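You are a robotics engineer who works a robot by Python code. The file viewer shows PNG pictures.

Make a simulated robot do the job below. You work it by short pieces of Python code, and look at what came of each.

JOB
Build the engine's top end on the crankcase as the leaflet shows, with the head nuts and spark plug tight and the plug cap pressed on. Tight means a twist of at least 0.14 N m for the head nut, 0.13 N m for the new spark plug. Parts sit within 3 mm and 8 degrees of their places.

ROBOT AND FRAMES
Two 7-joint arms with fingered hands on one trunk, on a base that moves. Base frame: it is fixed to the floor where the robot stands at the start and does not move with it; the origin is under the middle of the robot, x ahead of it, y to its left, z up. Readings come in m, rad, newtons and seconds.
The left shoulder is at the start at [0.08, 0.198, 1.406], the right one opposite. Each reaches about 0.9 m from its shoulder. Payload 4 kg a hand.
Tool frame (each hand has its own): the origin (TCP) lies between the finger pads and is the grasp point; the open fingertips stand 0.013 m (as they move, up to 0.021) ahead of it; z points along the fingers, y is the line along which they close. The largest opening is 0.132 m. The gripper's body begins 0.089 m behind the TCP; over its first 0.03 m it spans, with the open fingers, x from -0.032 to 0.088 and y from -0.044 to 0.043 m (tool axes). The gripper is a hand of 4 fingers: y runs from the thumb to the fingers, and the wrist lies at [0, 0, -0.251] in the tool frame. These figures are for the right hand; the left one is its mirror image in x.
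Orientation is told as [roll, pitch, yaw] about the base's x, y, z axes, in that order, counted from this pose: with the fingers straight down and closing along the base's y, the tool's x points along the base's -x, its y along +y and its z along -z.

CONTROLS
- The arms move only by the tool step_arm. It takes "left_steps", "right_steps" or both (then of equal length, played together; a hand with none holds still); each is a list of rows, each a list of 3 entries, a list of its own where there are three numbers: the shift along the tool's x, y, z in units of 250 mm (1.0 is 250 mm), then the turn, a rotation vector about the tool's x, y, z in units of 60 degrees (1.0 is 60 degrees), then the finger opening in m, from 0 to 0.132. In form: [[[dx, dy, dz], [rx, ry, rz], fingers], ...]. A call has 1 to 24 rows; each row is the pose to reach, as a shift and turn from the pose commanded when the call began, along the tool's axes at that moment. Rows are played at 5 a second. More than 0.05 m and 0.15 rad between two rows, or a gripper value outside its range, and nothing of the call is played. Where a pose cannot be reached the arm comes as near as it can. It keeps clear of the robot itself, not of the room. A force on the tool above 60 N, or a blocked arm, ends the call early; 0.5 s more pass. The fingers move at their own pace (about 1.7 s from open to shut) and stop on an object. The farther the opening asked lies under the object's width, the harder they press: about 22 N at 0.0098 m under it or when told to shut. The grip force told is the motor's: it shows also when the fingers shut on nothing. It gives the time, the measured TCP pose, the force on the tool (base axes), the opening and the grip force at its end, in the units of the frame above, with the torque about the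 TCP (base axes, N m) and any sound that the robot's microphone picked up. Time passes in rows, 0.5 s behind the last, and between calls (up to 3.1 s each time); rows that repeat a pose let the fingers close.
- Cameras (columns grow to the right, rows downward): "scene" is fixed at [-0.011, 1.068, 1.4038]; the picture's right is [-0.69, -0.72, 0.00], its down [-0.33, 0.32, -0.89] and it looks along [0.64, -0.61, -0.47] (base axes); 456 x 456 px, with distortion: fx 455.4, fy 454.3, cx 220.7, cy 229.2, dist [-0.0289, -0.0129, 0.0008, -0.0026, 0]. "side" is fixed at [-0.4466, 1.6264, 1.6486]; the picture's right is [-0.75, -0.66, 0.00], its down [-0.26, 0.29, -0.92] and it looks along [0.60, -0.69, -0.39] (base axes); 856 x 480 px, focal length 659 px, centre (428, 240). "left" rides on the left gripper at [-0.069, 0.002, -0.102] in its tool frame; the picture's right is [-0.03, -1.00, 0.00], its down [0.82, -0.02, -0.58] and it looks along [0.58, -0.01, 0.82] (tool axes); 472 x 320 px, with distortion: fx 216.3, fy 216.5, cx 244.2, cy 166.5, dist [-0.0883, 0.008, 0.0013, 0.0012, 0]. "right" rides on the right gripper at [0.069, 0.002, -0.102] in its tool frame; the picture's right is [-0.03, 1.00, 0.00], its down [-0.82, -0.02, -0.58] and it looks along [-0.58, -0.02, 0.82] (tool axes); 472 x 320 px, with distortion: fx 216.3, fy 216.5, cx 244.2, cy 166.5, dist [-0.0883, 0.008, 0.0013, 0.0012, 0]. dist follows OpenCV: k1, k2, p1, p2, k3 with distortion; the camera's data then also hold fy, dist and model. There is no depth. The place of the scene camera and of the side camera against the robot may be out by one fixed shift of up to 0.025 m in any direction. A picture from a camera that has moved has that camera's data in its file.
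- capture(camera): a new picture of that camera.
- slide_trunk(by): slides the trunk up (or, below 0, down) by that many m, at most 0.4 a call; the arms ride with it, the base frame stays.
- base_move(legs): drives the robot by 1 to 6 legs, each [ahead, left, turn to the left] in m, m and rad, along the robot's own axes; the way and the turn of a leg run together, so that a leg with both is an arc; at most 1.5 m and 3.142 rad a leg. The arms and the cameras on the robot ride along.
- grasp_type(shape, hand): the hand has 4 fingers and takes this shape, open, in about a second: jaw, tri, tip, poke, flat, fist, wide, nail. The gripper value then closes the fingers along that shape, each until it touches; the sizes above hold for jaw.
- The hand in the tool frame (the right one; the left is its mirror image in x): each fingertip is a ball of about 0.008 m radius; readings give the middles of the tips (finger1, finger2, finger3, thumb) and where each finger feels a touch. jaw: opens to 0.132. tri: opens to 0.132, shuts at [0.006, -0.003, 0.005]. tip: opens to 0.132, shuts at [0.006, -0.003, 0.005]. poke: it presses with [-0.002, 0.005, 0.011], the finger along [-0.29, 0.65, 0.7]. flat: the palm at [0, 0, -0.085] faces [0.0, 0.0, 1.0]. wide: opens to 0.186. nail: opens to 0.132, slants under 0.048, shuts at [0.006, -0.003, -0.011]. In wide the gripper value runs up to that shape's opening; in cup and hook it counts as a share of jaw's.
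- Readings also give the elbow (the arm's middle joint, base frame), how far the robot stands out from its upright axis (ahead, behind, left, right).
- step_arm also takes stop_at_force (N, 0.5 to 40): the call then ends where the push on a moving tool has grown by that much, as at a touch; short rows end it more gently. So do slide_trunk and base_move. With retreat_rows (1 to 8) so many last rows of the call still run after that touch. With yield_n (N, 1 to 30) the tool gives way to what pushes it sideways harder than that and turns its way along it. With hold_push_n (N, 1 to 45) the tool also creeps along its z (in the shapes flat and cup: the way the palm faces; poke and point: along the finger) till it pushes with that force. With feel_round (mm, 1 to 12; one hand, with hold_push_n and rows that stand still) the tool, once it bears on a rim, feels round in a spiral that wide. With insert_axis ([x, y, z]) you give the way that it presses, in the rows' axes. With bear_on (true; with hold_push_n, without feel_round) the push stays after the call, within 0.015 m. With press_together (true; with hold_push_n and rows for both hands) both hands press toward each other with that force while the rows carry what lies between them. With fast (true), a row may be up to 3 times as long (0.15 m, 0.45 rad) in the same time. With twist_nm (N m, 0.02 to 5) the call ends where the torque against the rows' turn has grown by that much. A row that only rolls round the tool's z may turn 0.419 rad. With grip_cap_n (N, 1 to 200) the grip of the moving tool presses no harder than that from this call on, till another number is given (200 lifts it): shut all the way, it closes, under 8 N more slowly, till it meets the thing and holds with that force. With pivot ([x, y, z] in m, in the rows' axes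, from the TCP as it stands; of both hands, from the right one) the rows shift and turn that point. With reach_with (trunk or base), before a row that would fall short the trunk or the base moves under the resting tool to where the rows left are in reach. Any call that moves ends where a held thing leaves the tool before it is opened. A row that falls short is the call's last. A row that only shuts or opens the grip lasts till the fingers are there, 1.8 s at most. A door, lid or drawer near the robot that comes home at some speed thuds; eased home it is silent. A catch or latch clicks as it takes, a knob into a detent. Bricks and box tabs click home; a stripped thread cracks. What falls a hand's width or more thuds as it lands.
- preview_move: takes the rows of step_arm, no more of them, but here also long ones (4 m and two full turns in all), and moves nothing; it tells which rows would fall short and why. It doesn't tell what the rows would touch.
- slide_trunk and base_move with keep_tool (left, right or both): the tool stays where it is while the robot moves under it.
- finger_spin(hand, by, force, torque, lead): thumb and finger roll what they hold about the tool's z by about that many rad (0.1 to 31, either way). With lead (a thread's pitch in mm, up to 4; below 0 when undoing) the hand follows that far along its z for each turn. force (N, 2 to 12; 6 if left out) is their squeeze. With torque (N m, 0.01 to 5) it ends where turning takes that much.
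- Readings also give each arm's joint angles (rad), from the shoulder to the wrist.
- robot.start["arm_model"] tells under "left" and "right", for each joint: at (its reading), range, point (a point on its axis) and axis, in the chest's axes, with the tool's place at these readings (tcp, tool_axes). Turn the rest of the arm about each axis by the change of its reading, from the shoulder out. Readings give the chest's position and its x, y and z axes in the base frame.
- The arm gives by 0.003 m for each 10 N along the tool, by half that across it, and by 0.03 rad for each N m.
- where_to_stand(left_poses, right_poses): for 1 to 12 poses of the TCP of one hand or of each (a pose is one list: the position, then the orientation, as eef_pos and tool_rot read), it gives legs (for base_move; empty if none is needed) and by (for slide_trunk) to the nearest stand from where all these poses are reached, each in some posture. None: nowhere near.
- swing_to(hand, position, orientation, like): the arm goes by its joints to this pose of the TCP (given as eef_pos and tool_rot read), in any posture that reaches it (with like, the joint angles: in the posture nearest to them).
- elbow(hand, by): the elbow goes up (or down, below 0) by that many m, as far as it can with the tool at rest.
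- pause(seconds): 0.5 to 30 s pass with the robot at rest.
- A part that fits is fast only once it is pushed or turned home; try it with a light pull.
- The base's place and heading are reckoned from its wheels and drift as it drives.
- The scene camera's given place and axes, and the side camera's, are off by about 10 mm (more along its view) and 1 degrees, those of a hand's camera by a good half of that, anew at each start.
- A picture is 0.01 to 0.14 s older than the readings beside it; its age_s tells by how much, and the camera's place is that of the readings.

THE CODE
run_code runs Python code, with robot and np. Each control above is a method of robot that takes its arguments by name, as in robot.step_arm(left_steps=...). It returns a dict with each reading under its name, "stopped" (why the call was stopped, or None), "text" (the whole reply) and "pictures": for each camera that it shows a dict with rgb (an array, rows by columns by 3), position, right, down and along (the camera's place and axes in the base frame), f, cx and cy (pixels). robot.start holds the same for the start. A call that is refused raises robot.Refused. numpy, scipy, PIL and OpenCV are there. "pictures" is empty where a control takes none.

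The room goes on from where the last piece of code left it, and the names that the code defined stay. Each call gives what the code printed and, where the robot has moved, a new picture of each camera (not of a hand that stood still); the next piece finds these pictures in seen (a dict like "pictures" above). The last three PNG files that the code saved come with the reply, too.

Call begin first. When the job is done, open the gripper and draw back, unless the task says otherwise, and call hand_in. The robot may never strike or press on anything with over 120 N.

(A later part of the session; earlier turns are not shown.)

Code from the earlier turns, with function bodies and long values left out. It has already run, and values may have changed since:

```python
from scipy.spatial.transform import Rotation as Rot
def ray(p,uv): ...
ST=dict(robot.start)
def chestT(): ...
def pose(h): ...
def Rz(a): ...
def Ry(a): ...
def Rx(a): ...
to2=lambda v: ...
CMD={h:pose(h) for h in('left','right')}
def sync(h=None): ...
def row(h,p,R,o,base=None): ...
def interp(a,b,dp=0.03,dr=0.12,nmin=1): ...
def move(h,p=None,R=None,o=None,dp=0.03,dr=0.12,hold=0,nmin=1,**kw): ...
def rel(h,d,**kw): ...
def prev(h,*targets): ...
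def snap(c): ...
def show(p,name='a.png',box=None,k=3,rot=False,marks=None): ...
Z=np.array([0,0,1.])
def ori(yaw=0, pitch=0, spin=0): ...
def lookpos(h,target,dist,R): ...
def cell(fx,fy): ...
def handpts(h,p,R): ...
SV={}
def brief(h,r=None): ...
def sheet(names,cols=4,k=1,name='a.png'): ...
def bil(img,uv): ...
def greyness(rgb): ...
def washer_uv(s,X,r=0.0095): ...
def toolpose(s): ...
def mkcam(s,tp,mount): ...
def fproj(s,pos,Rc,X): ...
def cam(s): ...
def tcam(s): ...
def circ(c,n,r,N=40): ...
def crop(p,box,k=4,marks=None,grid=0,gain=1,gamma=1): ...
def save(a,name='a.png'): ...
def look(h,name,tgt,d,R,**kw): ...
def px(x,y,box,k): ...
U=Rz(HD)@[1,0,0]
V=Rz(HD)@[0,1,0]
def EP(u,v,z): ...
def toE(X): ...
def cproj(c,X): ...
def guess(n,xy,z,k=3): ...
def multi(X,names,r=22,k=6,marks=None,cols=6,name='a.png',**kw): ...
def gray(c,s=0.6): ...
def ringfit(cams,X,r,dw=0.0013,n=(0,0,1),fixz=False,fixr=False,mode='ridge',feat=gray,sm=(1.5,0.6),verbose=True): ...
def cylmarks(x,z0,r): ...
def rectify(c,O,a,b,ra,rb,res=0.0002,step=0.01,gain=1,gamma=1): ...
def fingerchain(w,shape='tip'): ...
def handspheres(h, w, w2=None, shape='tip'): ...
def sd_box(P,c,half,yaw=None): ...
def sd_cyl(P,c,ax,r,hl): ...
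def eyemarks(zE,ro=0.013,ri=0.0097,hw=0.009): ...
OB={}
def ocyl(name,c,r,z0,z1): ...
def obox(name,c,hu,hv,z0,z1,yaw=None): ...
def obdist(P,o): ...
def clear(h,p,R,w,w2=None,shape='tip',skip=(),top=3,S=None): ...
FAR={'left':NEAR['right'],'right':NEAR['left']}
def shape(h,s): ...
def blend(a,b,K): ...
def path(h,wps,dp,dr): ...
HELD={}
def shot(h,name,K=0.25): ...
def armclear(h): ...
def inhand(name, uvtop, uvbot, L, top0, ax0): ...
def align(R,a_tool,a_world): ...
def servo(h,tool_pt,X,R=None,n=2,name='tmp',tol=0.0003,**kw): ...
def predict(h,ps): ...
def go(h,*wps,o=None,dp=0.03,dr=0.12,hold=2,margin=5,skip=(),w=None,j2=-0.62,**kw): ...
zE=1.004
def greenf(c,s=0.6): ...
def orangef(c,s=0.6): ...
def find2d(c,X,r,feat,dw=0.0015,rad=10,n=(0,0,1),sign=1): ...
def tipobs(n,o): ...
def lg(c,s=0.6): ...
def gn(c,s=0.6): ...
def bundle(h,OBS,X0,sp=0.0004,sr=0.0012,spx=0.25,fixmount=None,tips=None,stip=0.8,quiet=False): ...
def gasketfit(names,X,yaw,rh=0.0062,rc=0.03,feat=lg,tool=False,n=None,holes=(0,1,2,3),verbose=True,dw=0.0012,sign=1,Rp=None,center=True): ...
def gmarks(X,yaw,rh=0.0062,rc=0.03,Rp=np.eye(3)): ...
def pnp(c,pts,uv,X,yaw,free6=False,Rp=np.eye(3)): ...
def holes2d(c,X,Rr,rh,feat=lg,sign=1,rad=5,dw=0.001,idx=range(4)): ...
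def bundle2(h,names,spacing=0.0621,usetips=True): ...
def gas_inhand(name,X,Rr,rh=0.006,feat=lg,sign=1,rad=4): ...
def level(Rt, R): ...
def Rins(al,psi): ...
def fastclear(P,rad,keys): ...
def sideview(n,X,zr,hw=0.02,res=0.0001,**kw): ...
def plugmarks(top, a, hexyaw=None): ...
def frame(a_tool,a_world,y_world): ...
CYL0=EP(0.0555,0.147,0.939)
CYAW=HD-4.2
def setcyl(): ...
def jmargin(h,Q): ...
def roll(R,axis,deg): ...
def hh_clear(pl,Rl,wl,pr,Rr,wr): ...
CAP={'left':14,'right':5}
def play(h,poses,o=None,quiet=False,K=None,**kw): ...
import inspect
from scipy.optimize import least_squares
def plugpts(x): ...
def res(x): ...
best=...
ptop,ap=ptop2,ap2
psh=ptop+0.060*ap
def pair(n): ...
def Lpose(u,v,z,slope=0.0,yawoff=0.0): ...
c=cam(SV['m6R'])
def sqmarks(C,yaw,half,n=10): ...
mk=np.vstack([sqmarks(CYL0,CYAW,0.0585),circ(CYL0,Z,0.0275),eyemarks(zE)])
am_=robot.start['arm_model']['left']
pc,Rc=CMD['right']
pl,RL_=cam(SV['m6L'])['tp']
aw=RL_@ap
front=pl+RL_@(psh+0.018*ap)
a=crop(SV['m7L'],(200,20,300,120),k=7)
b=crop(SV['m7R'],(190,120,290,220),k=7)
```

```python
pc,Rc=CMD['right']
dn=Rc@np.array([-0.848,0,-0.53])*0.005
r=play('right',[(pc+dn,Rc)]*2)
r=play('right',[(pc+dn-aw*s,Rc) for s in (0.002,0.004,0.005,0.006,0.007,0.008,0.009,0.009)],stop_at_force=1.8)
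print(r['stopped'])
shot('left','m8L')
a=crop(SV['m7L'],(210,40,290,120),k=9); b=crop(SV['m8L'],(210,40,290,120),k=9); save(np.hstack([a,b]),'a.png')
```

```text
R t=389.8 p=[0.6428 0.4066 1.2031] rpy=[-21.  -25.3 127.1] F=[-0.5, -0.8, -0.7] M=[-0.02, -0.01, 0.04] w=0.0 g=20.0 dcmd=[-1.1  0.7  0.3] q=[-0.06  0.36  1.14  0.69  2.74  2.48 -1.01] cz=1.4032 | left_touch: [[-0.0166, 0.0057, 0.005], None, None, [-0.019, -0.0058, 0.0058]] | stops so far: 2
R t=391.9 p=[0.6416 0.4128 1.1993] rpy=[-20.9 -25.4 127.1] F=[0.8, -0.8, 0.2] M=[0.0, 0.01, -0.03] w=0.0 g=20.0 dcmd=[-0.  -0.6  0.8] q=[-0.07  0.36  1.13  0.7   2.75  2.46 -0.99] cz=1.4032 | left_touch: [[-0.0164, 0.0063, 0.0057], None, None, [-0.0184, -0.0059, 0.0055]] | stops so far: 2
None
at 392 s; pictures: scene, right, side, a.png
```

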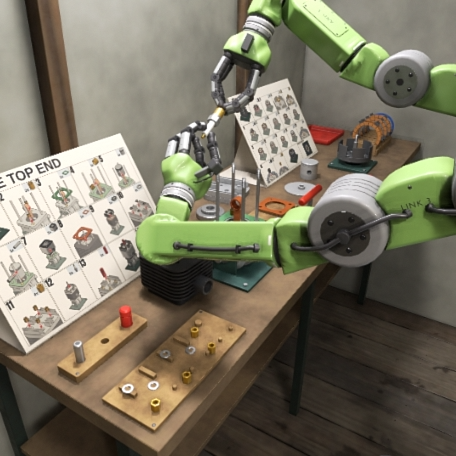

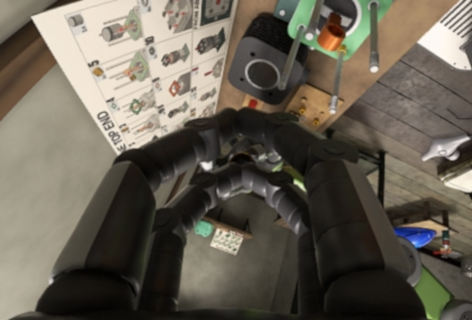

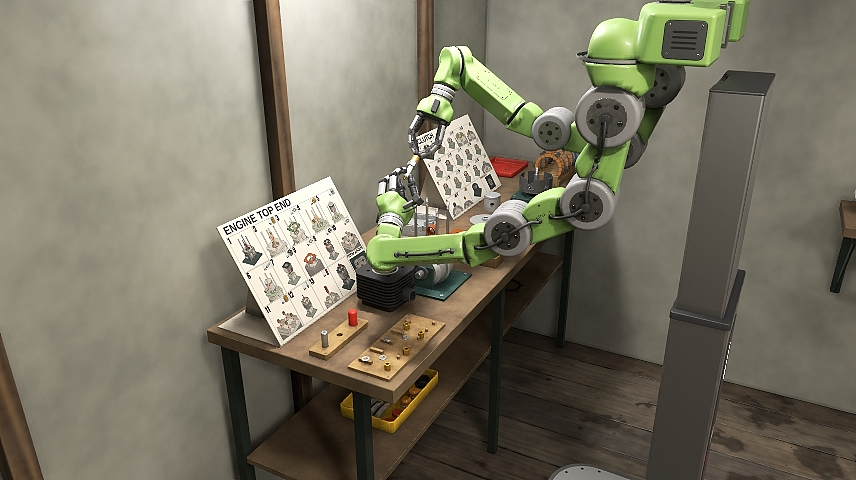

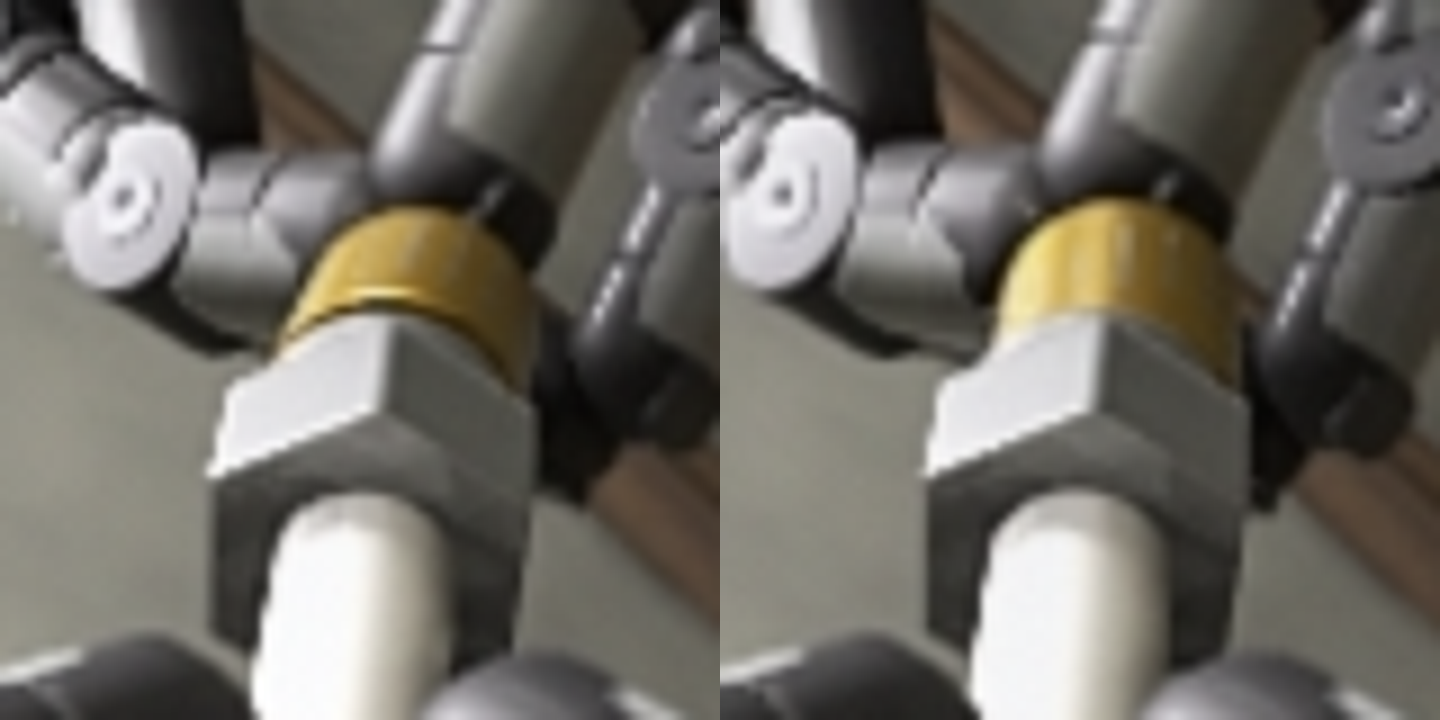

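```python
pc,Rc=CMD['right']
r=play('right',[(pc+aw*s,Rc) for s in (0.003,0.01,0.025,0.045,0.06,0.06)])
r=play('right',[CMD['right']]*2,o=0.09)
shot('left','m9L')
save(crop(SV['m9L'],(210,40,290,120),k=9),'a.png')
print(robot.start['arm_model']['right']['range'])
```

```text
R t=393.6 p=[0.6574 0.3636 1.2284] rpy=[-20.9 -25.3 127.2] F=[0.2, -0.2, 0.0] M=[0.04, -0.01, 0.01] w=0.0 g=20.0 dcmd=[0.8 0.6 0.5] q=[ 0.03  0.42  1.19  0.59  2.68  2.59 -1.15] cz=1.4032 | left_touch: [[-0.0169, 0.0053, 0.0048], None, None, [-0.017, -0.0057, 0.0051]] | stops so far: 2
R t=395.2 p=[0.6574 0.3636 1.2283] rpy=[-20.9 -25.3 127.2] F=[0.07, 0.04, 0.04] M=[-0.01, 0.02, -0.01] w=0.0885 g=0.2 dcmd=[0.3 0.2 0.1] q=[ 0.03  0.42  1.19  0.59  2.68  2.59 -1.15] cz=1.4032 | left_touch: [[-0.0165, 0.0058, 0.005], None, None, [-0.0168, -0.0055, 0.0046]] | stops so far: 2
[[-1.8675, 1.8675], [-1.15192, 2.16421], [-0.45379, 1.65806], [0.03491, 2.56563], [-2.86234, 2.86234], [-2.86234, 2.86234], [-3.00197, 3.00197]]
at 395 s; pictures: scene, right, side, a.png
```

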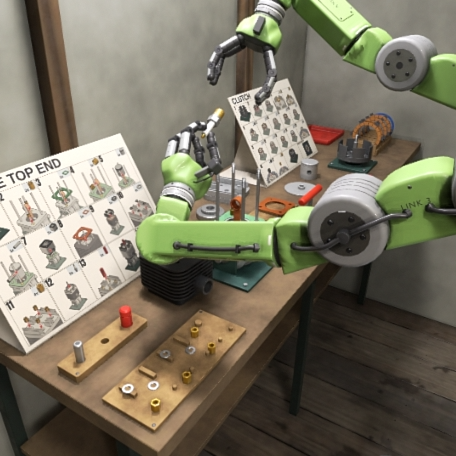

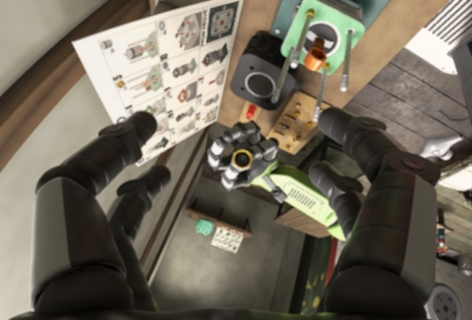

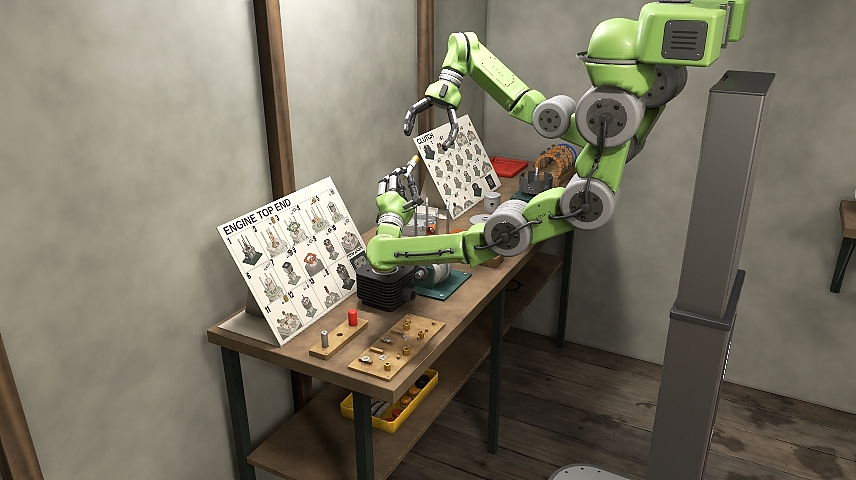

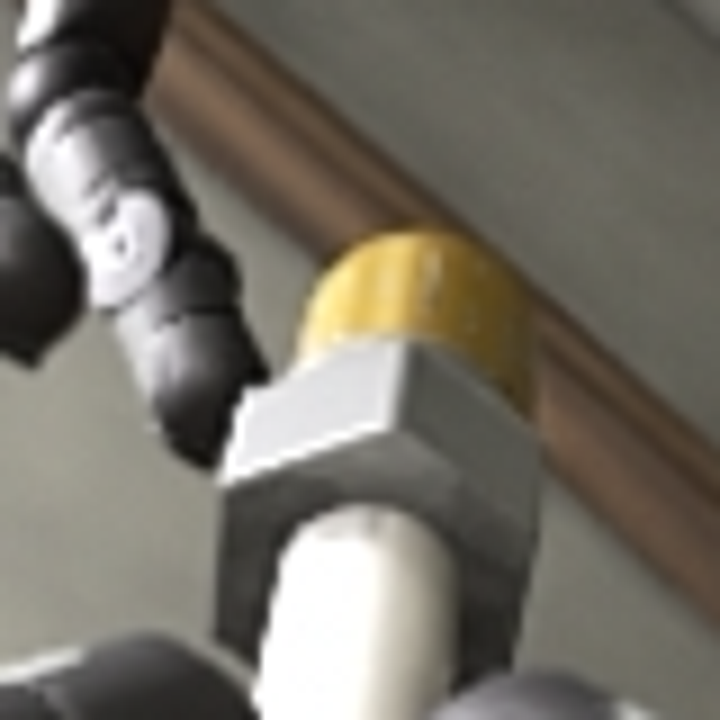

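```python
res_=[]
for d in (0.18,0.2,0.22):
  for py in (200,230,255):
    for pxx in (200,244,290):
      for rl in (-50,-35,-20,0,20,35,50):
        tc=tcam(SV['m6R']); dirt=ray(tc,(pxx,py)); dirt=np.ravel(dirt[1] if isinstance(dirt,tuple) else dirt); dirt=dirt/np.linalg.norm(dirt)
        # tool y roughly along +-U
        R0=frame(dirt,V,U); 
        if (R0@np.array([0,0,1]))[2]>0: R0=frame(dirt,V,-U)
        R=Rot.from_rotvec(V*np.radians(rl)).as_matrix()@R0
        p=EP(0,-d,zE)-R@tc['position']
        c=clear('right',p,R,0.09)[0]
        if c[0]<12: continue
        Q,e=predict('right',interp(CMD['right'],(p,R),0.05,0.15))
        res_.append((round(jmargin('right',Q[-1:]),2),round(e,4),d,py,pxx,rl,c,Q[-1].round(2),p,R))
res_.sort(key=lambda x:-x[0])
for x in res_[:14]: print(x[:8])
```

```text
(0.15, np.float64(0.034), 0.22, 255, 290, 50, (15.5, 'shaft'), array([ 0.08,  1.2 , -0.3 ,  0.33,  2.69,  2.49, -0.62]))
(0.12, np.float64(0.0161), 0.22, 200, 200, 35, (21.6, 'deck'), array([ 0.15,  1.19, -0.31,  0.35,  2.74,  2.68, -1.2 ]))
(0.1, np.float64(0.0105), 0.22, 230, 200, 35, (16.1, 'wrench'), array([ 0.11,  1.23, -0.36,  0.36,  2.68,  2.61, -1.17]))
(0.09, np.float64(0.036), 0.22, 200, 244, 50, (20.1, 'case'), array([ 0.15,  0.97, -0.01,  0.32,  2.71,  2.77, -0.9 ]))
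(0.06, np.float64(0.01), 0.22, 230, 244, 35, (21.5, 'case'), array([ 0.11,  1.1 , -0.18,  0.37,  2.8 ,  2.46, -0.88]))
(0.06, np.float64(0.0359), 0.22, 255, 244, 50, (14.0, 'shaft'), array([ 0.08,  1.21, -0.38,  0.4 ,  2.44,  2.81, -1.05]))
(0.03, np.float64(0.0001), 0.2, 200, 200, 20, (12.0, 'RR'), array([ 0.12,  0.68,  0.34,  0.43,  2.83,  2.61, -1.17]))
(0.03, np.float64(0.0439), 0.2, 200, 244, 0, (24.5, 'FR'), array([ 0.13,  0.54, -0.06,  1.43,  2.83,  2.64, -0.99]))
(0.03, np.float64(0.168), 0.2, 200, 290, -50, (13.0, 'deck'), array([-0.22,  0.32, -0.42,  2.29,  2.83,  1.59, -0.23]))
(0.03, np.float64(0.1473), 0.2, 200, 290, -35, (13.9, 'deck'), array([ 0.04,  0.48, -0.3 ,  2.17,  2.83,  2.33, -0.69]))
(0.03, np.float64(0.1148), 0.2, 200, 290, -20, (16.5, 'deck'), array([ 0.09,  0.43, -0.08,  1.87,  2.83,  2.47, -0.72]))
(0.03, np.float64(0.0703), 0.2, 200, 290, 0, (14.4, 'FR'), array([ 0.12,  0.7 , -0.41,  1.73,  2.83,  2.55, -0.71]))
(0.03, np.float64(0.0362), 0.2, 200, 290, 20, (12.9, 'FR'), array([ 0.12,  0.78, -0.32,  1.32,  2.83,  2.6 , -0.65]))
(0.03, np.float64(0.0213), 0.2, 200, 290, 35, (12.6, 'FR'), array([ 0.12,  0.75,  0.05,  0.76,  2.83,  2.58, -0.61]))
at 395 s; pictures: none, as the robot has not moved
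```

```python
res_=[]
tc=tcam(SV['m6R'])
for el in (0,8):
 for d in (0.19,0.2,0.21):
  for py in (190,215,240,260):
    for pxx in (170,190,210,230):
      for rl in (0,10,20,30):
        dirt=np.ravel(ray(tc,(pxx,py))); dirt=dirt/np.linalg.norm(dirt)
        vd=V*np.cos(np.radians(el))-Z*np.sin(np.radians(el))
        R0=frame(dirt,vd,U); 
        if (R0@np.array([0,0,1]))[2]>0: R0=frame(dirt,vd,-U)
        R=Rot.from_rotvec(vd*np.radians(rl)).as_matrix()@R0
        p=EP(0,0,zE)-d*vd-R@tc['position']
        c=clear('right',p,R,0.07)[0]
        if c[0]<14: continue
        Q,e=predict('right',interp(CMD['right'],(p,R),0.06,0.2))
        if e<0.001: res_.append((round(jmargin('right',Q[-1:]),2),el,d,py,pxx,rl,c,Q[-1].round(2),p,R))
res_.sort(key=lambda x:(x[1],-x[0]))
for x in [x for x in res_ if x[1]==0][:8]+[x for x in res_ if x[1]==8][:8]: print(x[:8])
```

```text
Traceback (most recent call last):
  File "code109", line 11, in <module>
    R0=frame(dirt,vd,U);
  File "code80", line 6, in frame
    return B(a_world,y_world)@B(a_tool,[0,1,0]).T
                              ~^^^^^^^^^^^^^^^^
  File "code80", line 5, in B
    def B(a,y): a=np.array(a,float)/np.linalg.norm(a);y=np.array(y,float);y=y-a*(y@a);y/=np.linalg.norm(y);return np.stack([np.cross(y,a),y,a],1)
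                                                                                 ~^~
ValueError: matmul: Input operand 1 has a mismatch in its core dimension 0, with gufunc signature (n?,k),(k,m?)->(n?,m?) (size 6 is different from 3)
at 395 s; pictures: none, as the robot has not moved
```

```python
res_=[]
for el in (0,8):
 for d in (0.19,0.2,0.21):
  for py in (190,215,240,260):
    for pxx in (170,190,210,230):
      for rl in (0,10,20,30):
        dirt=np.ravel(ray(tc,(pxx,py))[1]); dirt=dirt/np.linalg.norm(dirt)
        vd=V*np.cos(np.radians(el))-Z*np.sin(np.radians(el))
        R0=frame(dirt,vd,U); 
        if (R0@np.array([0,0,1]))[2]>0: R0=frame(dirt,vd,-U)
        R=Rot.from_rotvec(vd*np.radians(rl)).as_matrix()@R0
        p=EP(0,0,zE)-d*vd-R@tc['position']
        c=clear('right',p,R,0.07)[0]
        if c[0]<14: continue
        Q,e=predict('right',interp(CMD['right'],(p,R),0.06,0.2))
        if e<0.001: res_.append((round(jmargin('right',Q[-1:]),2),el,d,py,pxx,rl,c,Q[-1].round(2),p,R))
res_.sort(key=lambda x:(x[1],-x[0]))
for x in [x for x in res_ if x[1]==0][:8]+[x for x in res_ if x[1]==8][:8]: print(x[:8])
```

```text
(0.11, 0, 0.2, 215, 170, 20, (16.0, 'deck'), array([ 0.1 ,  0.71,  0.47,  0.17,  2.75,  2.59, -1.32]))
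(0.07, 0, 0.21, 190, 170, 20, (22.5, 'wrench'), array([ 0.14,  0.83,  0.32,  0.14,  2.8 ,  2.62, -1.39]))
(0.06, 0, 0.21, 215, 190, 20, (14.3, 'wrench'), array([ 0.12,  0.68,  0.48,  0.21,  2.8 ,  2.54, -1.22]))
(0.04, 0, 0.2, 190, 170, 20, (20.6, 'deck'), array([ 0.12,  0.81,  0.34,  0.15,  2.82,  2.61, -1.36]))
(0.03, 0, 0.2, 190, 170, 10, (17.2, 'wrench'), array([ 0.13,  0.53,  0.57,  0.36,  2.83,  2.62, -1.38]))
(0.03, 0, 0.2, 190, 190, 10, (19.3, 'RR'), array([ 0.14,  0.55,  0.32,  0.71,  2.83,  2.68, -1.28]))
(0.03, 0, 0.2, 190, 190, 20, (20.4, 'deck'), array([ 0.13,  0.72,  0.32,  0.36,  2.83,  2.65, -1.25]))
(0.03, 0, 0.2, 190, 210, 20, (14.7, 'RR'), array([ 0.13,  0.77,  0.03,  0.73,  2.83,  2.7 , -1.14]))
(0.3, 8, 0.2, 260, 210, 20, (14.7, 'deck'), array([ 0.01,  0.5 ,  0.7 ,  0.33,  2.57,  2.5 , -0.99]))
(0.27, 8, 0.21, 260, 230, 20, (14.8, 'wrench'), array([ 0.03,  0.49,  0.69,  0.37,  2.59,  2.47, -0.9 ]))
(0.26, 8, 0.2, 260, 230, 20, (15.9, 'case'), array([ 0.01,  0.49,  0.68,  0.38,  2.61,  2.45, -0.88]))
(0.24, 8, 0.21, 240, 210, 20, (17.7, 'wrench'), array([ 0.05,  0.52,  0.69,  0.31,  2.62,  2.53, -1.03]))
(0.22, 8, 0.2, 260, 230, 30, (15.0, 'case'), array([ 0.01,  0.73,  0.45,  0.26,  2.55,  2.54, -0.89]))
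(0.22, 8, 0.21, 240, 230, 30, (23.3, 'deck'), array([ 0.05,  0.74,  0.45,  0.25,  2.61,  2.55, -0.91]))
(0.21, 8, 0.21, 260, 230, 30, (17.4, 'wrench'), array([ 0.03,  0.73,  0.46,  0.25,  2.53,  2.55, -0.92]))
(0.2, 8, 0.21, 215, 190, 20, (24.8, 'wrench'), array([ 0.08,  0.58,  0.66,  0.23,  2.65,  2.61, -1.17]))
at 395 s; pictures: none, as the robot has not moved
```

```python
x=[x for x in res_ if x[1:6]==(8,0.21,240,210,20)][0]
pV,RV=x[8],x[9]; print(toE(pV),clear('right',pV,RV,0.09))
pV2=pV+Z*0.006
r=go('right',(pV2+Z*0.17-V*0.01,RV),(pV2,RV),margin=10)
shot('right','e0R')
c=cam(SV['e0R']); e=np.ravel(cproj(c,EP(0,0,zE))); print(e,toE(c['position']))
bx=(int(e[0])-30,int(e[1])-30,int(e[0])+30,int(e[1])+30)
save(np.hstack([crop(SV['e0R'],bx,k=12,marks=cproj(c,eyemarks(zE))),crop(SV['e0R'],bx,k=12)]),'a.png')
```

```text
[-0.0292 -0.0995  0.9789] [(15.5, 'wrench'), (19.1, 'deck'), (23.7, 'case')]
  pred q [ 0.05  0.52  0.68  0.36  2.58  2.59 -1.06] err 0.0464
Traceback (most recent call last):
  File "code111", line 5, in <module>
    r=go('right',(pV2+Z*0.17-V*0.01,RV),(pV2,RV),margin=10)
  File "code39", line 20, in go
    if h+' hand would fall short' in r: raise RuntimeError(r['text'].split('\n')[0])
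                                        ^^^^^^^^^^^^^^^^^^^^^^^^^^^^^^^^^^^^^^^^^^^^
RuntimeError: right hand would fall short: row 4, 5, 6, 7, 8 (row 4: joint 4, 6 at its end (1 is at the shoulder); short by 0.004 m and 0.017 rad; another posture of the arm reaches the last pose; with reach_with the robot looks for a place from which the rows are in reach)
at 395 s; pictures: scene, side
```

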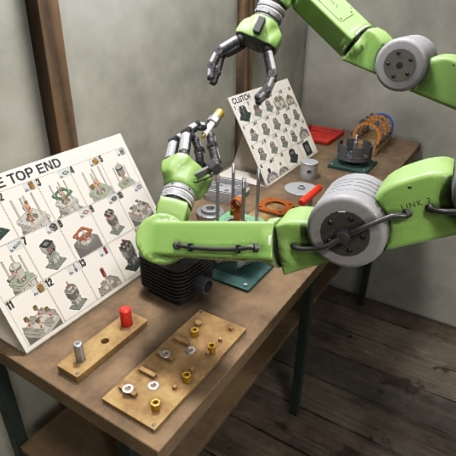

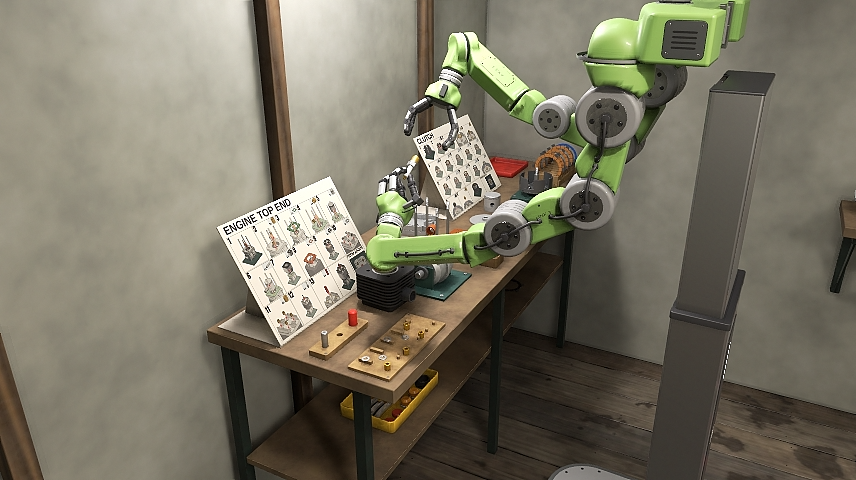

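```python
Rc=CMD['right'][1]
def slerp(Ra,Rb,t): return Rot.from_rotvec(t*Rot.from_matrix(Rb@Ra.T).as_rotvec()).as_matrix()@Ra
ok=False
for wp in [(EP(0.02,-0.115,1.15),slerp(Rc,RV,0.3)),(EP(0.0,-0.115,1.12),slerp(Rc,RV,0.4)),(EP(0.02,-0.115,1.12),slerp(Rc,RV,0.2))]:
    try:
        r=go('right',wp,(pV2,RV),margin=10); ok=True; break
    except RuntimeError as e:
        print(e)
        if 'stopped' in str(e): break
if ok:
    shot('right','e0R')
    c=cam(SV['e0R']); e=np.ravel(cproj(c,EP(0,0,zE))); print(e,toE(c['position']))
    bxR=(int(e[0])-30,int(e[1])-30,int(e[0])+30,int(e[1])+30)
    save(np.hstack([crop(SV['e0R'],bxR,k=12,marks=cproj(c,eyemarks(zE))),crop(SV['e0R'],bxR,k=12)]),'a.png')
```

```text
pred q [ 0.05  0.52  0.71  0.32  2.6   2.56 -1.05] err 0.0
R t=398.1 p=[0.5823 0.3172 0.9833] rpy=[ 24.1 -28.4  98.3] F=[-0.09, 0.19, -0.59] M=[0.01, -0.02, 0.0] w=0.0885 g=0.0 dcmd=[-1.  -1.1 -1.6] q=[ 0.06  0.51  0.7   0.33  2.58  2.58 -1.06] cz=1.4032 | left_touch: [[-0.0178, 0.0055, 0.0057], None, None, [-0.0185, -0.0063, 0.0049]] | stops so far: 2
[105.3694 183.341 ] [ 0.0674 -0.1753  1.0068]
at 398 s; pictures: scene, right, side, a.png
```

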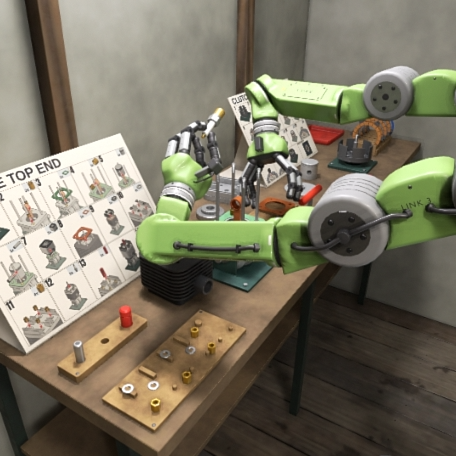

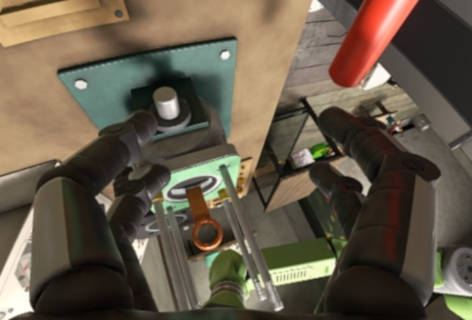

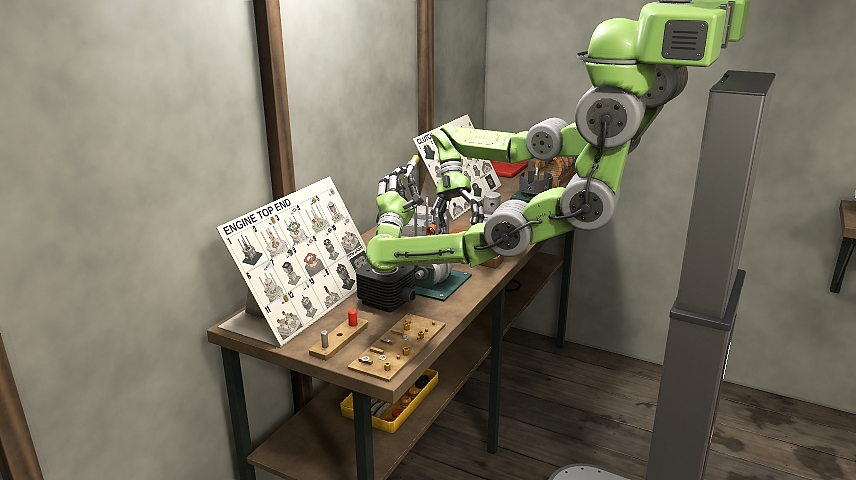

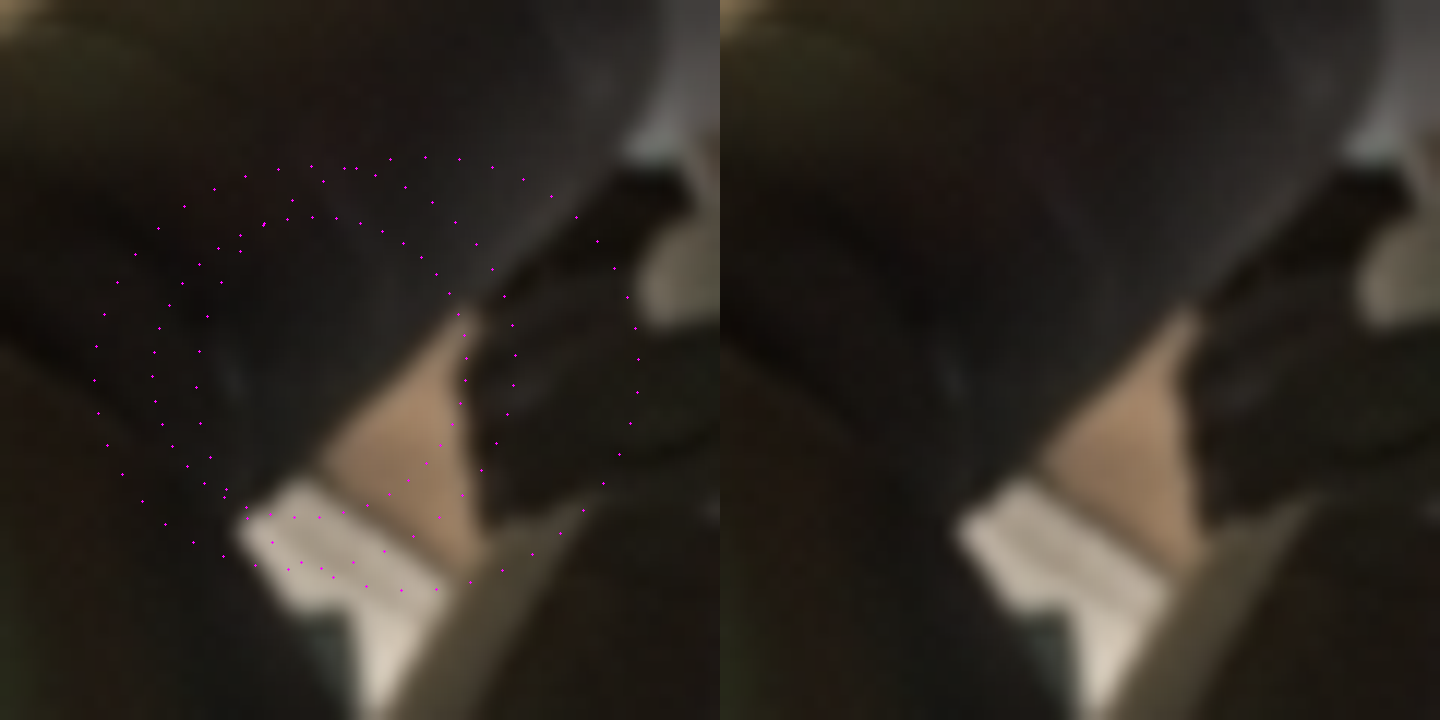

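```python
import types,dis
used=set()
def names(co):
    s={i.argval for i in dis.get_instructions(co) if i.opname=='LOAD_GLOBAL'}
    for k in co.co_consts:
        if isinstance(k,types.CodeType): s|=names(k)
    return s
G=globals()
for k,v in list(G.items()):
    if isinstance(v,types.FunctionType) and v.__code__.co_filename.startswith('code'): used|=names(v.__code__)
print(sorted(n for n in used if n in G and not isinstance(G[n],(types.FunctionType,types.ModuleType))))
print(sorted(n for n in G if isinstance(G[n],types.FunctionType)))
```

```text
['A', 'AM', 'BL', 'CAMDIR', 'CAMOFF', 'CAP', 'CMD', 'CYAW', 'CYL0', 'E0', 'G1', 'HD', 'HELD', 'HS', 'LOG', 'MOUNT', 'NOM', 'OB', 'OPEN', 'PIC', 'R0', 'RO2', 'Rot', 'SHAPE', 'ST', 'SV', 'TO', 'TP', 'U', 'V', 'XR', 'Z', 'ab', 'ap', 'bbot', 'cL', 'ex', 'ey', 'fw', 'gy', 'nL', 'obs', 'psh', 'ptip', 'robot', 'sgn']
['EP', 'Lpose', 'R2rpy', 'Rins', 'Rx', 'Ry', 'Rz', 'T_', '_play', 'align', 'armclear', 'bil', 'blend', 'brief', 'bundle', 'bundle2', 'cam', 'camD', 'camK', 'camR', 'cell', 'chestT', 'circ', 'clear', 'cproj', 'crop', 'cylmarks', 'eyemarks', 'f', 'fa', 'fastclear', 'fb', 'find2d', 'fingerchain', 'fk', 'fproj', 'frame', 'ft', 'gas_inhand', 'gasketfit', 'gaussian_filter', 'gmarks', 'gn', 'go', 'gray', 'greenf', 'greyness', 'guess', 'handpts', 'handspheres', 'hh_clear', 'holes2d', 'ik', 'inhand', 'interp', 'jmargin', 'least_squares', 'level', 'lg', 'look', 'lookpos', 'map_coordinates', 'minimize', 'mkcam', 'move', 'multi', 'names', 'obdist', 'obox', 'ocyl', 'onz', 'orangef', 'ori', 'pair', 'path', 'play', 'plugmarks', 'plugpts', 'pnp', 'pose', 'predict', 'prev', 'proj', 'px', 'ray', 'rectify', 'rel', 'res', 'ringfit', 'roll', 'row', 'rpy2R', 'save', 'sd_box', 'sd_cyl', 'servo', 'setcyl', 'shape', 'sheet', 'shot', 'show',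 'sideview', 'slerp', 'snap', 'sqmarks', 'sync', 'tcam', 'tipobs', 'to2', 'toE', 'toolpose', 'tri', 'upd', 'washer_uv']
at 398 s; pictures: none, as the robot has not moved
```

```python
R0=np.diag([-1.,1.,-1.])
sync('right')
print(Rot.from_matrix(CMD['right'][1].T@RV).magnitude(), Rot.from_matrix(pose('left')[1].T@CMD['left'][1]).magnitude(), pose('left')[0]-CMD['left'][0])
shot('right','e0R')
c=cam('e0R'); e=np.ravel(cproj(c,EP(0,0,zE))); print(e,toE(c['position']))
bxR=(int(e[0])-30,int(e[1])-30,int(e[0])+30,int(e[1])+30)
save(np.hstack([crop(SV['e0R'],bxR,k=12,marks=cproj(c,eyemarks(zE))),crop(SV['e0R'],bxR,k=12)])[::-1,::-1],'a.png')
```

```text
0.002989261136686425 0.0022782279804559272 [-0.0008  0.0009 -0.001 ]
[207.5884 235.8716] [-0.0005 -0.2089  1.0373]
at 398 s; pictures: a.png
```

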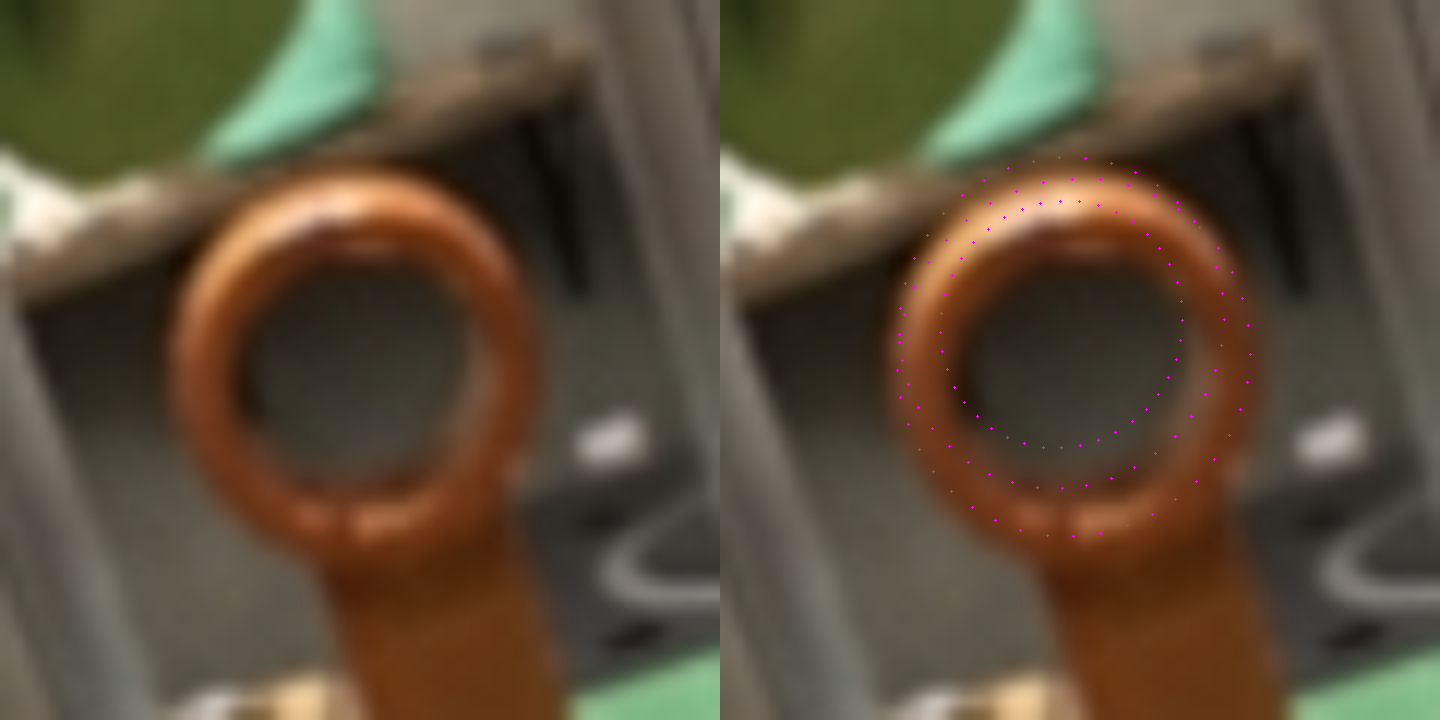

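```python
box=(210,40,290,120); cL=tcam('m9L')
obs={'h0':px(397,428,box,9),'h1':px(220,487,box,9),'h2':px(218,632,box,9),'h5':px(542,515,box,9),'b0':px(407,340,box,9),'b1':px(245,398,box,9)}
sgn=1
s_=least_squares(res,best.x); print(s_.cost,res(s_.x).round(1))
ap,_=plugpts(s_.x); ptop=s_.x[:3]; psh=ptop+0.06*ap; ptip=ptop+0.072*ap
print(ptop,ap,np.degrees(np.arctan2(-ap[0],ap[2])),np.degrees(np.arcsin(ap[1])))
HELD['left']=np.array([np.r_[ptop+s*ap,r_] for s,r_ in [(0.004,0.004),(0.048,0.012),(0.056,0.011),(0.069,0.0095)]])
wps=[Lpose(0.01,0.05,1.14,20),Lpose(0,0.04,1.07,10),Lpose(0,0.04,1.02,4),Lpose(0,0.038,1.005,2)]
for p,R in wps: print(clear('left',p,R,0.008), hh_clear(p,R,0.008,*pose('right'),0.09))
Q,e=predict('left',path('left',wps,0.03,0.12)); print(Q[::3].round(2),Q[-1].round(2),e)
```

```text
2.1708594120809153 [-0.5 -1.2  0.4 -0.4 -0.3  0.9 -0.   0.9 -0.1 -0.5  0.3  0.2 -0.2  0.1 -0.   0. ]
[-0.0133  0.0016 -0.0139] [-0.2114 -0.0966  0.9726] 12.265483312613085 -5.542623802684054
[(56.1, 'RL'), (62.5, 'FL'), (70.7, 'cyl')] 194.3
[(39.5, 'cyl'), (41.1, 'RL'), (42.8, 'FL')] 158.7
[(10.5, 'cyl'), (42.9, 'RL'), (44.3, 'FL')] 143.7
[(1.4, 'cyl'), (36.3, 'deck'), (41.5, 'RL')] 139.7
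[[ 0.16  0.16  0.68  0.48  2.62 -1.84 -0.82]
 [ 0.24  0.25  0.54  0.46  2.7  -2.07 -1.07]
 [ 0.26  0.28  0.48  0.43  2.51 -2.07 -1.19]
 [ 0.27  0.42  0.31  0.34  2.35 -2.03 -1.36]] [ 0.27  0.42  0.31  0.34  2.35 -2.03 -1.36] 2.2571479626908727e-05
at 398 s; pictures: none, as the robot has not moved
```

```python
print(OB['cyl'])
S_=handspheres('left',0.008,None,'tip')
for sl in (2,0,-1,-2):
  for v in (0.038,0.009):
    p,R=Lpose(0,v,1.003,sl)
    d_=[clear('left',p,R,None,S=S_[i:i+1],top=1)[0] for i in range(len(S_))]
    o_=np.argsort([x[0] for x in d_])[:3]
    print(sl,v,[(d_[i],S_[i].round(3).tolist()) for i in o_])
```

```text
('b', array([0.6108, 0.5775, 0.8945]), array([0.059 , 0.059 , 0.0445]), 8.7)
2 0.038 [((-0.6, 'cyl'), [0.02, -0.031, -0.125, 0.015]), ((2.1, 'cyl'), [0.02, -0.031, -0.104, 0.015]), ((3.4, 'cyl'), [0.0, -0.031, -0.104, 0.015])]
2 0.009 [((-1.5, 'cyl'), [0.0, 0.0, -0.15, 0.047]), ((-0.6, 'cyl'), [0.02, -0.031, -0.125, 0.015]), ((1.4, 'cyl'), [0.0, 0.0, -0.175, 0.047])]
0 0.038 [((5.4, 'cyl'), [0.02, -0.031, -0.125, 0.015]), ((7.3, 'cyl'), [0.02, -0.031, -0.104, 0.015]), ((8.4, 'cyl'), [0.0, -0.031, -0.104, 0.015])]
0 0.009 [((4.9, 'cyl'), [0.0, 0.0, -0.15, 0.047]), ((5.4, 'cyl'), [0.02, -0.031, -0.125, 0.015]), ((7.3, 'cyl'), [0.02, -0.031, -0.104, 0.015])]
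-1 0.038 [((8.4, 'cyl'), [0.02, -0.031, -0.125, 0.015]), ((10.0, 'cyl'), [0.02, -0.031, -0.104, 0.015]), ((10.5, 'cyl'), [0.018, -0.04, -0.045, 0.01])]
-1 0.009 [((8.2, 'cyl'), [0.0, 0.0, -0.15, 0.047]), ((8.4, 'cyl'), [0.02, -0.031, -0.125, 0.015]), ((10.0, 'cyl'), [0.02, -0.031, -0.104, 0.015])]
-2 0.038 [((11.5, 'cyl'), [0.02, -0.031, -0.125, 0.015]), ((12.1, 'cyl'), [0.018, -0.04, -0.045, 0.01]), ((12.7, 'cyl'), [0.02, -0.031, -0.104, 0.015])]
-2 0.009 [((11.4, 'cyl'), [0.02, -0.031, -0.125, 0.015]), ((11.5, 'cyl'), [0.0, 0.0, -0.15, 0.047]), ((12.1, 'cyl'), [0.018, -0.04, -0.045, 0.01])]
at 398 s; pictures: none, as the robot has not moved
```

```python
CAP['left']=20
r=go('left',Lpose(0.01,0.05,1.14,18),Lpose(0,0.042,1.07,6),Lpose(0,0.040,1.03,1),dp=0.012,dr=0.05)
print(armclear('left'),ST['left_grip_force'])
def both(n,X=None):
    shot('left',n+'L'); shot('right',n+'R')
    cl,cr=cam(n+'L'),cam(n+'R'); pl,Rl_=cl['tp']
    aw=Rl_@ap; sh=pl+Rl_@psh
    print('shoulder E',toE(sh).round(4),'front',toE(sh+0.018*aw).round(4),'slope',np.degrees(np.arcsin(aw[2])).round(1),'yaw',np.degrees(np.arcsin(aw@U)).round(1))
    mk=np.vstack([circ(sh+0.018*aw,aw,0.0095,24),circ(EP(0,0.009,zE),V,0.0097,24),circ(EP(0,0.009,zE),V,0.0135,24)])
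    e=np.ravel(cproj(cr,sh+0.018*aw)); e=(e+np.ravel(cproj(cr,EP(0,0,zE))))/2
    b=crop(SV[n+'R'],(int(e[0])-35,int(e[1])-35,int(e[0])+35,int(e[1])+35),k=10,marks=cproj(cr,mk))[::-1,::-1]
    a=np.rot90(crop(SV[n+'L'],(225,30,295,100),k=10,marks=cproj(cl,mk)),-1)
    save(np.hstack([a,b]),'a.png')
both('e1')
```

```text
pred q [ 0.27  0.27  0.49  0.44  2.33 -2.01 -1.24] err 0.0002
L t=402.4 p=[0.5839 0.5125 1.0279] rpy=[  96.8   -1.7 -155. ] F=[-0.05, -0.08, -1.22] M=[0.01, -0.04, 0.04] w=0.005 g=9.1 dcmd=[-1.2  0.3 -0.7] q=[ 0.27  0.26  0.47  0.48  2.34 -2.01 -1.23] cz=1.4032 | left_touch: [[-0.0172, 0.0061, 0.0061], None, None, [-0.019, -0.0063, 0.005]] | stops so far: 2
[(76, 'cap'), (77, 'w3')] 9.1
shoulder E [-0.0007  0.0401  1.0296] front [-0.0007  0.0221  1.03  ] slope 1.3 yaw -0.0
at 402 s; pictures: scene, left, side, a.png
```

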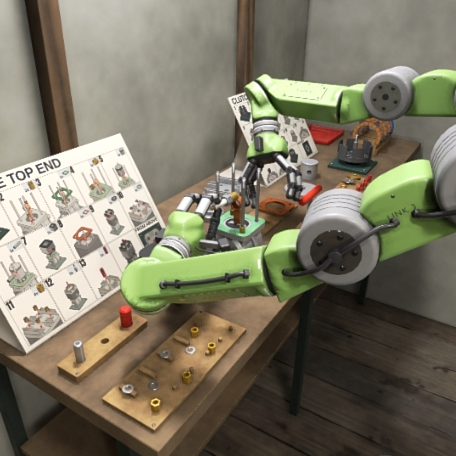

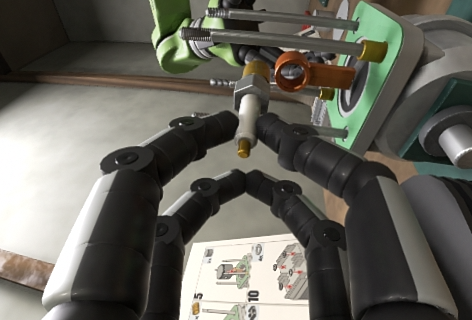

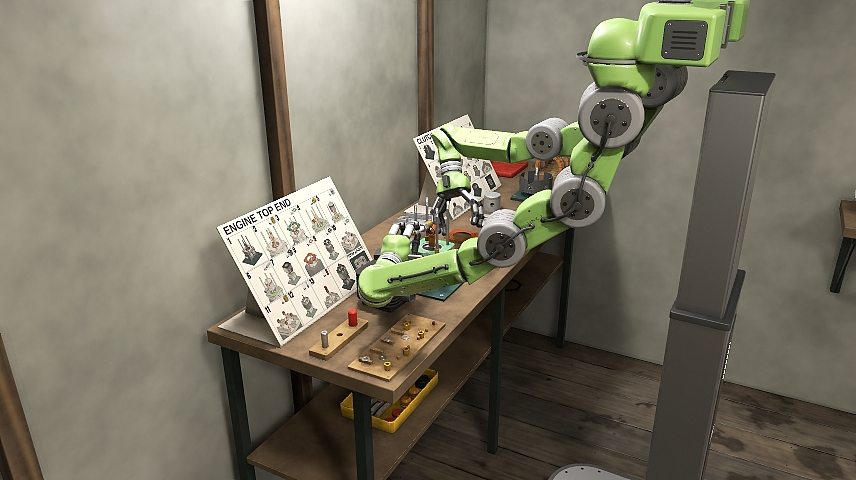

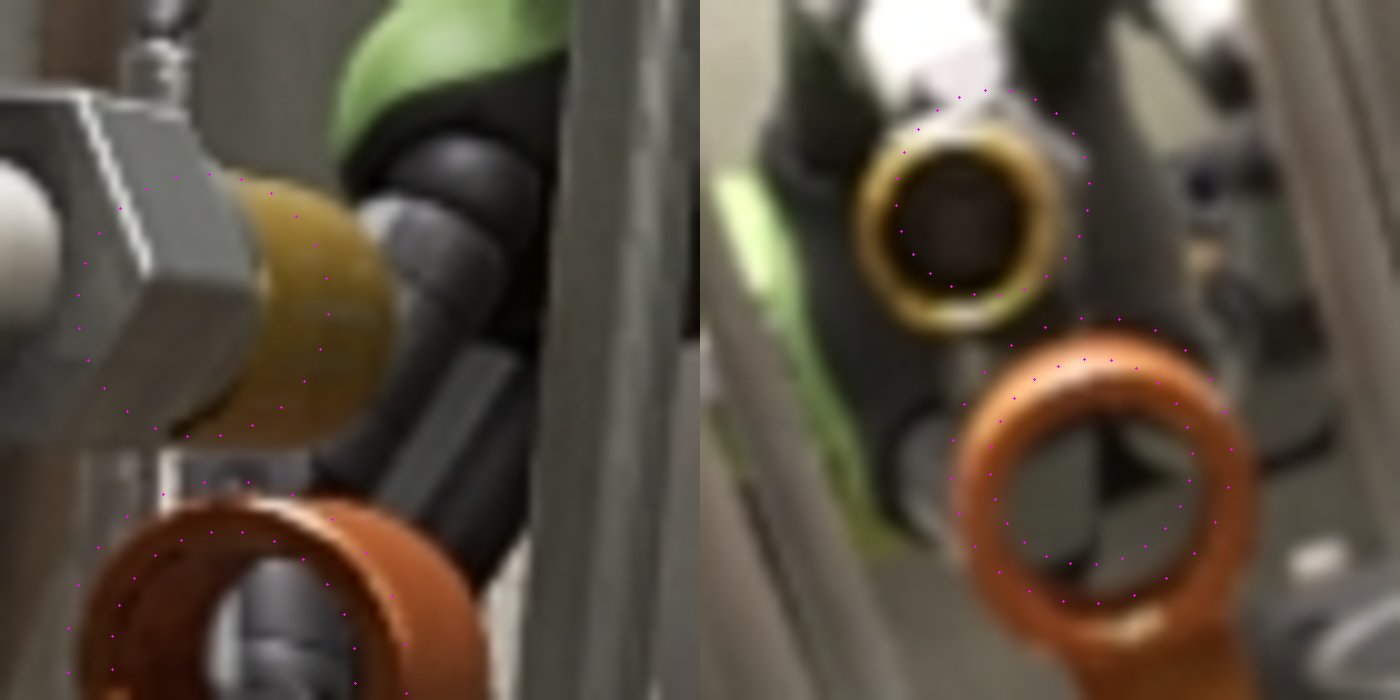

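```python
def yel(rgb):
    a=rgb.astype(float); return (a[...,1]-a[...,2])*1.0-np.maximum(0,(a[...,0]-a[...,1]*1.35))
def Rview(n,v,zc=1.003,hw=0.025,res=0.00007,marks=None):
    c=cam(n); im=rectify(c,EP(0,v,zc),U,-Z,(-hw,hw),(-hw,hw),res,grid=0) if 'grid' in inspect.signature(rectify).parameters else rectify(c,EP(0,v,zc),U,-Z,(-hw,hw),(-hw,hw),res)
    return im
a=Rview('e1R',0.022,1.015,0.03,0.0001); b=Rview('e1R',-0.009,1.003,0.03,0.0001); print(a.shape); save(np.hstack([a,b]),'a.png')
```

```text
(600, 600, 3)
at 402 s; pictures: a.png
```

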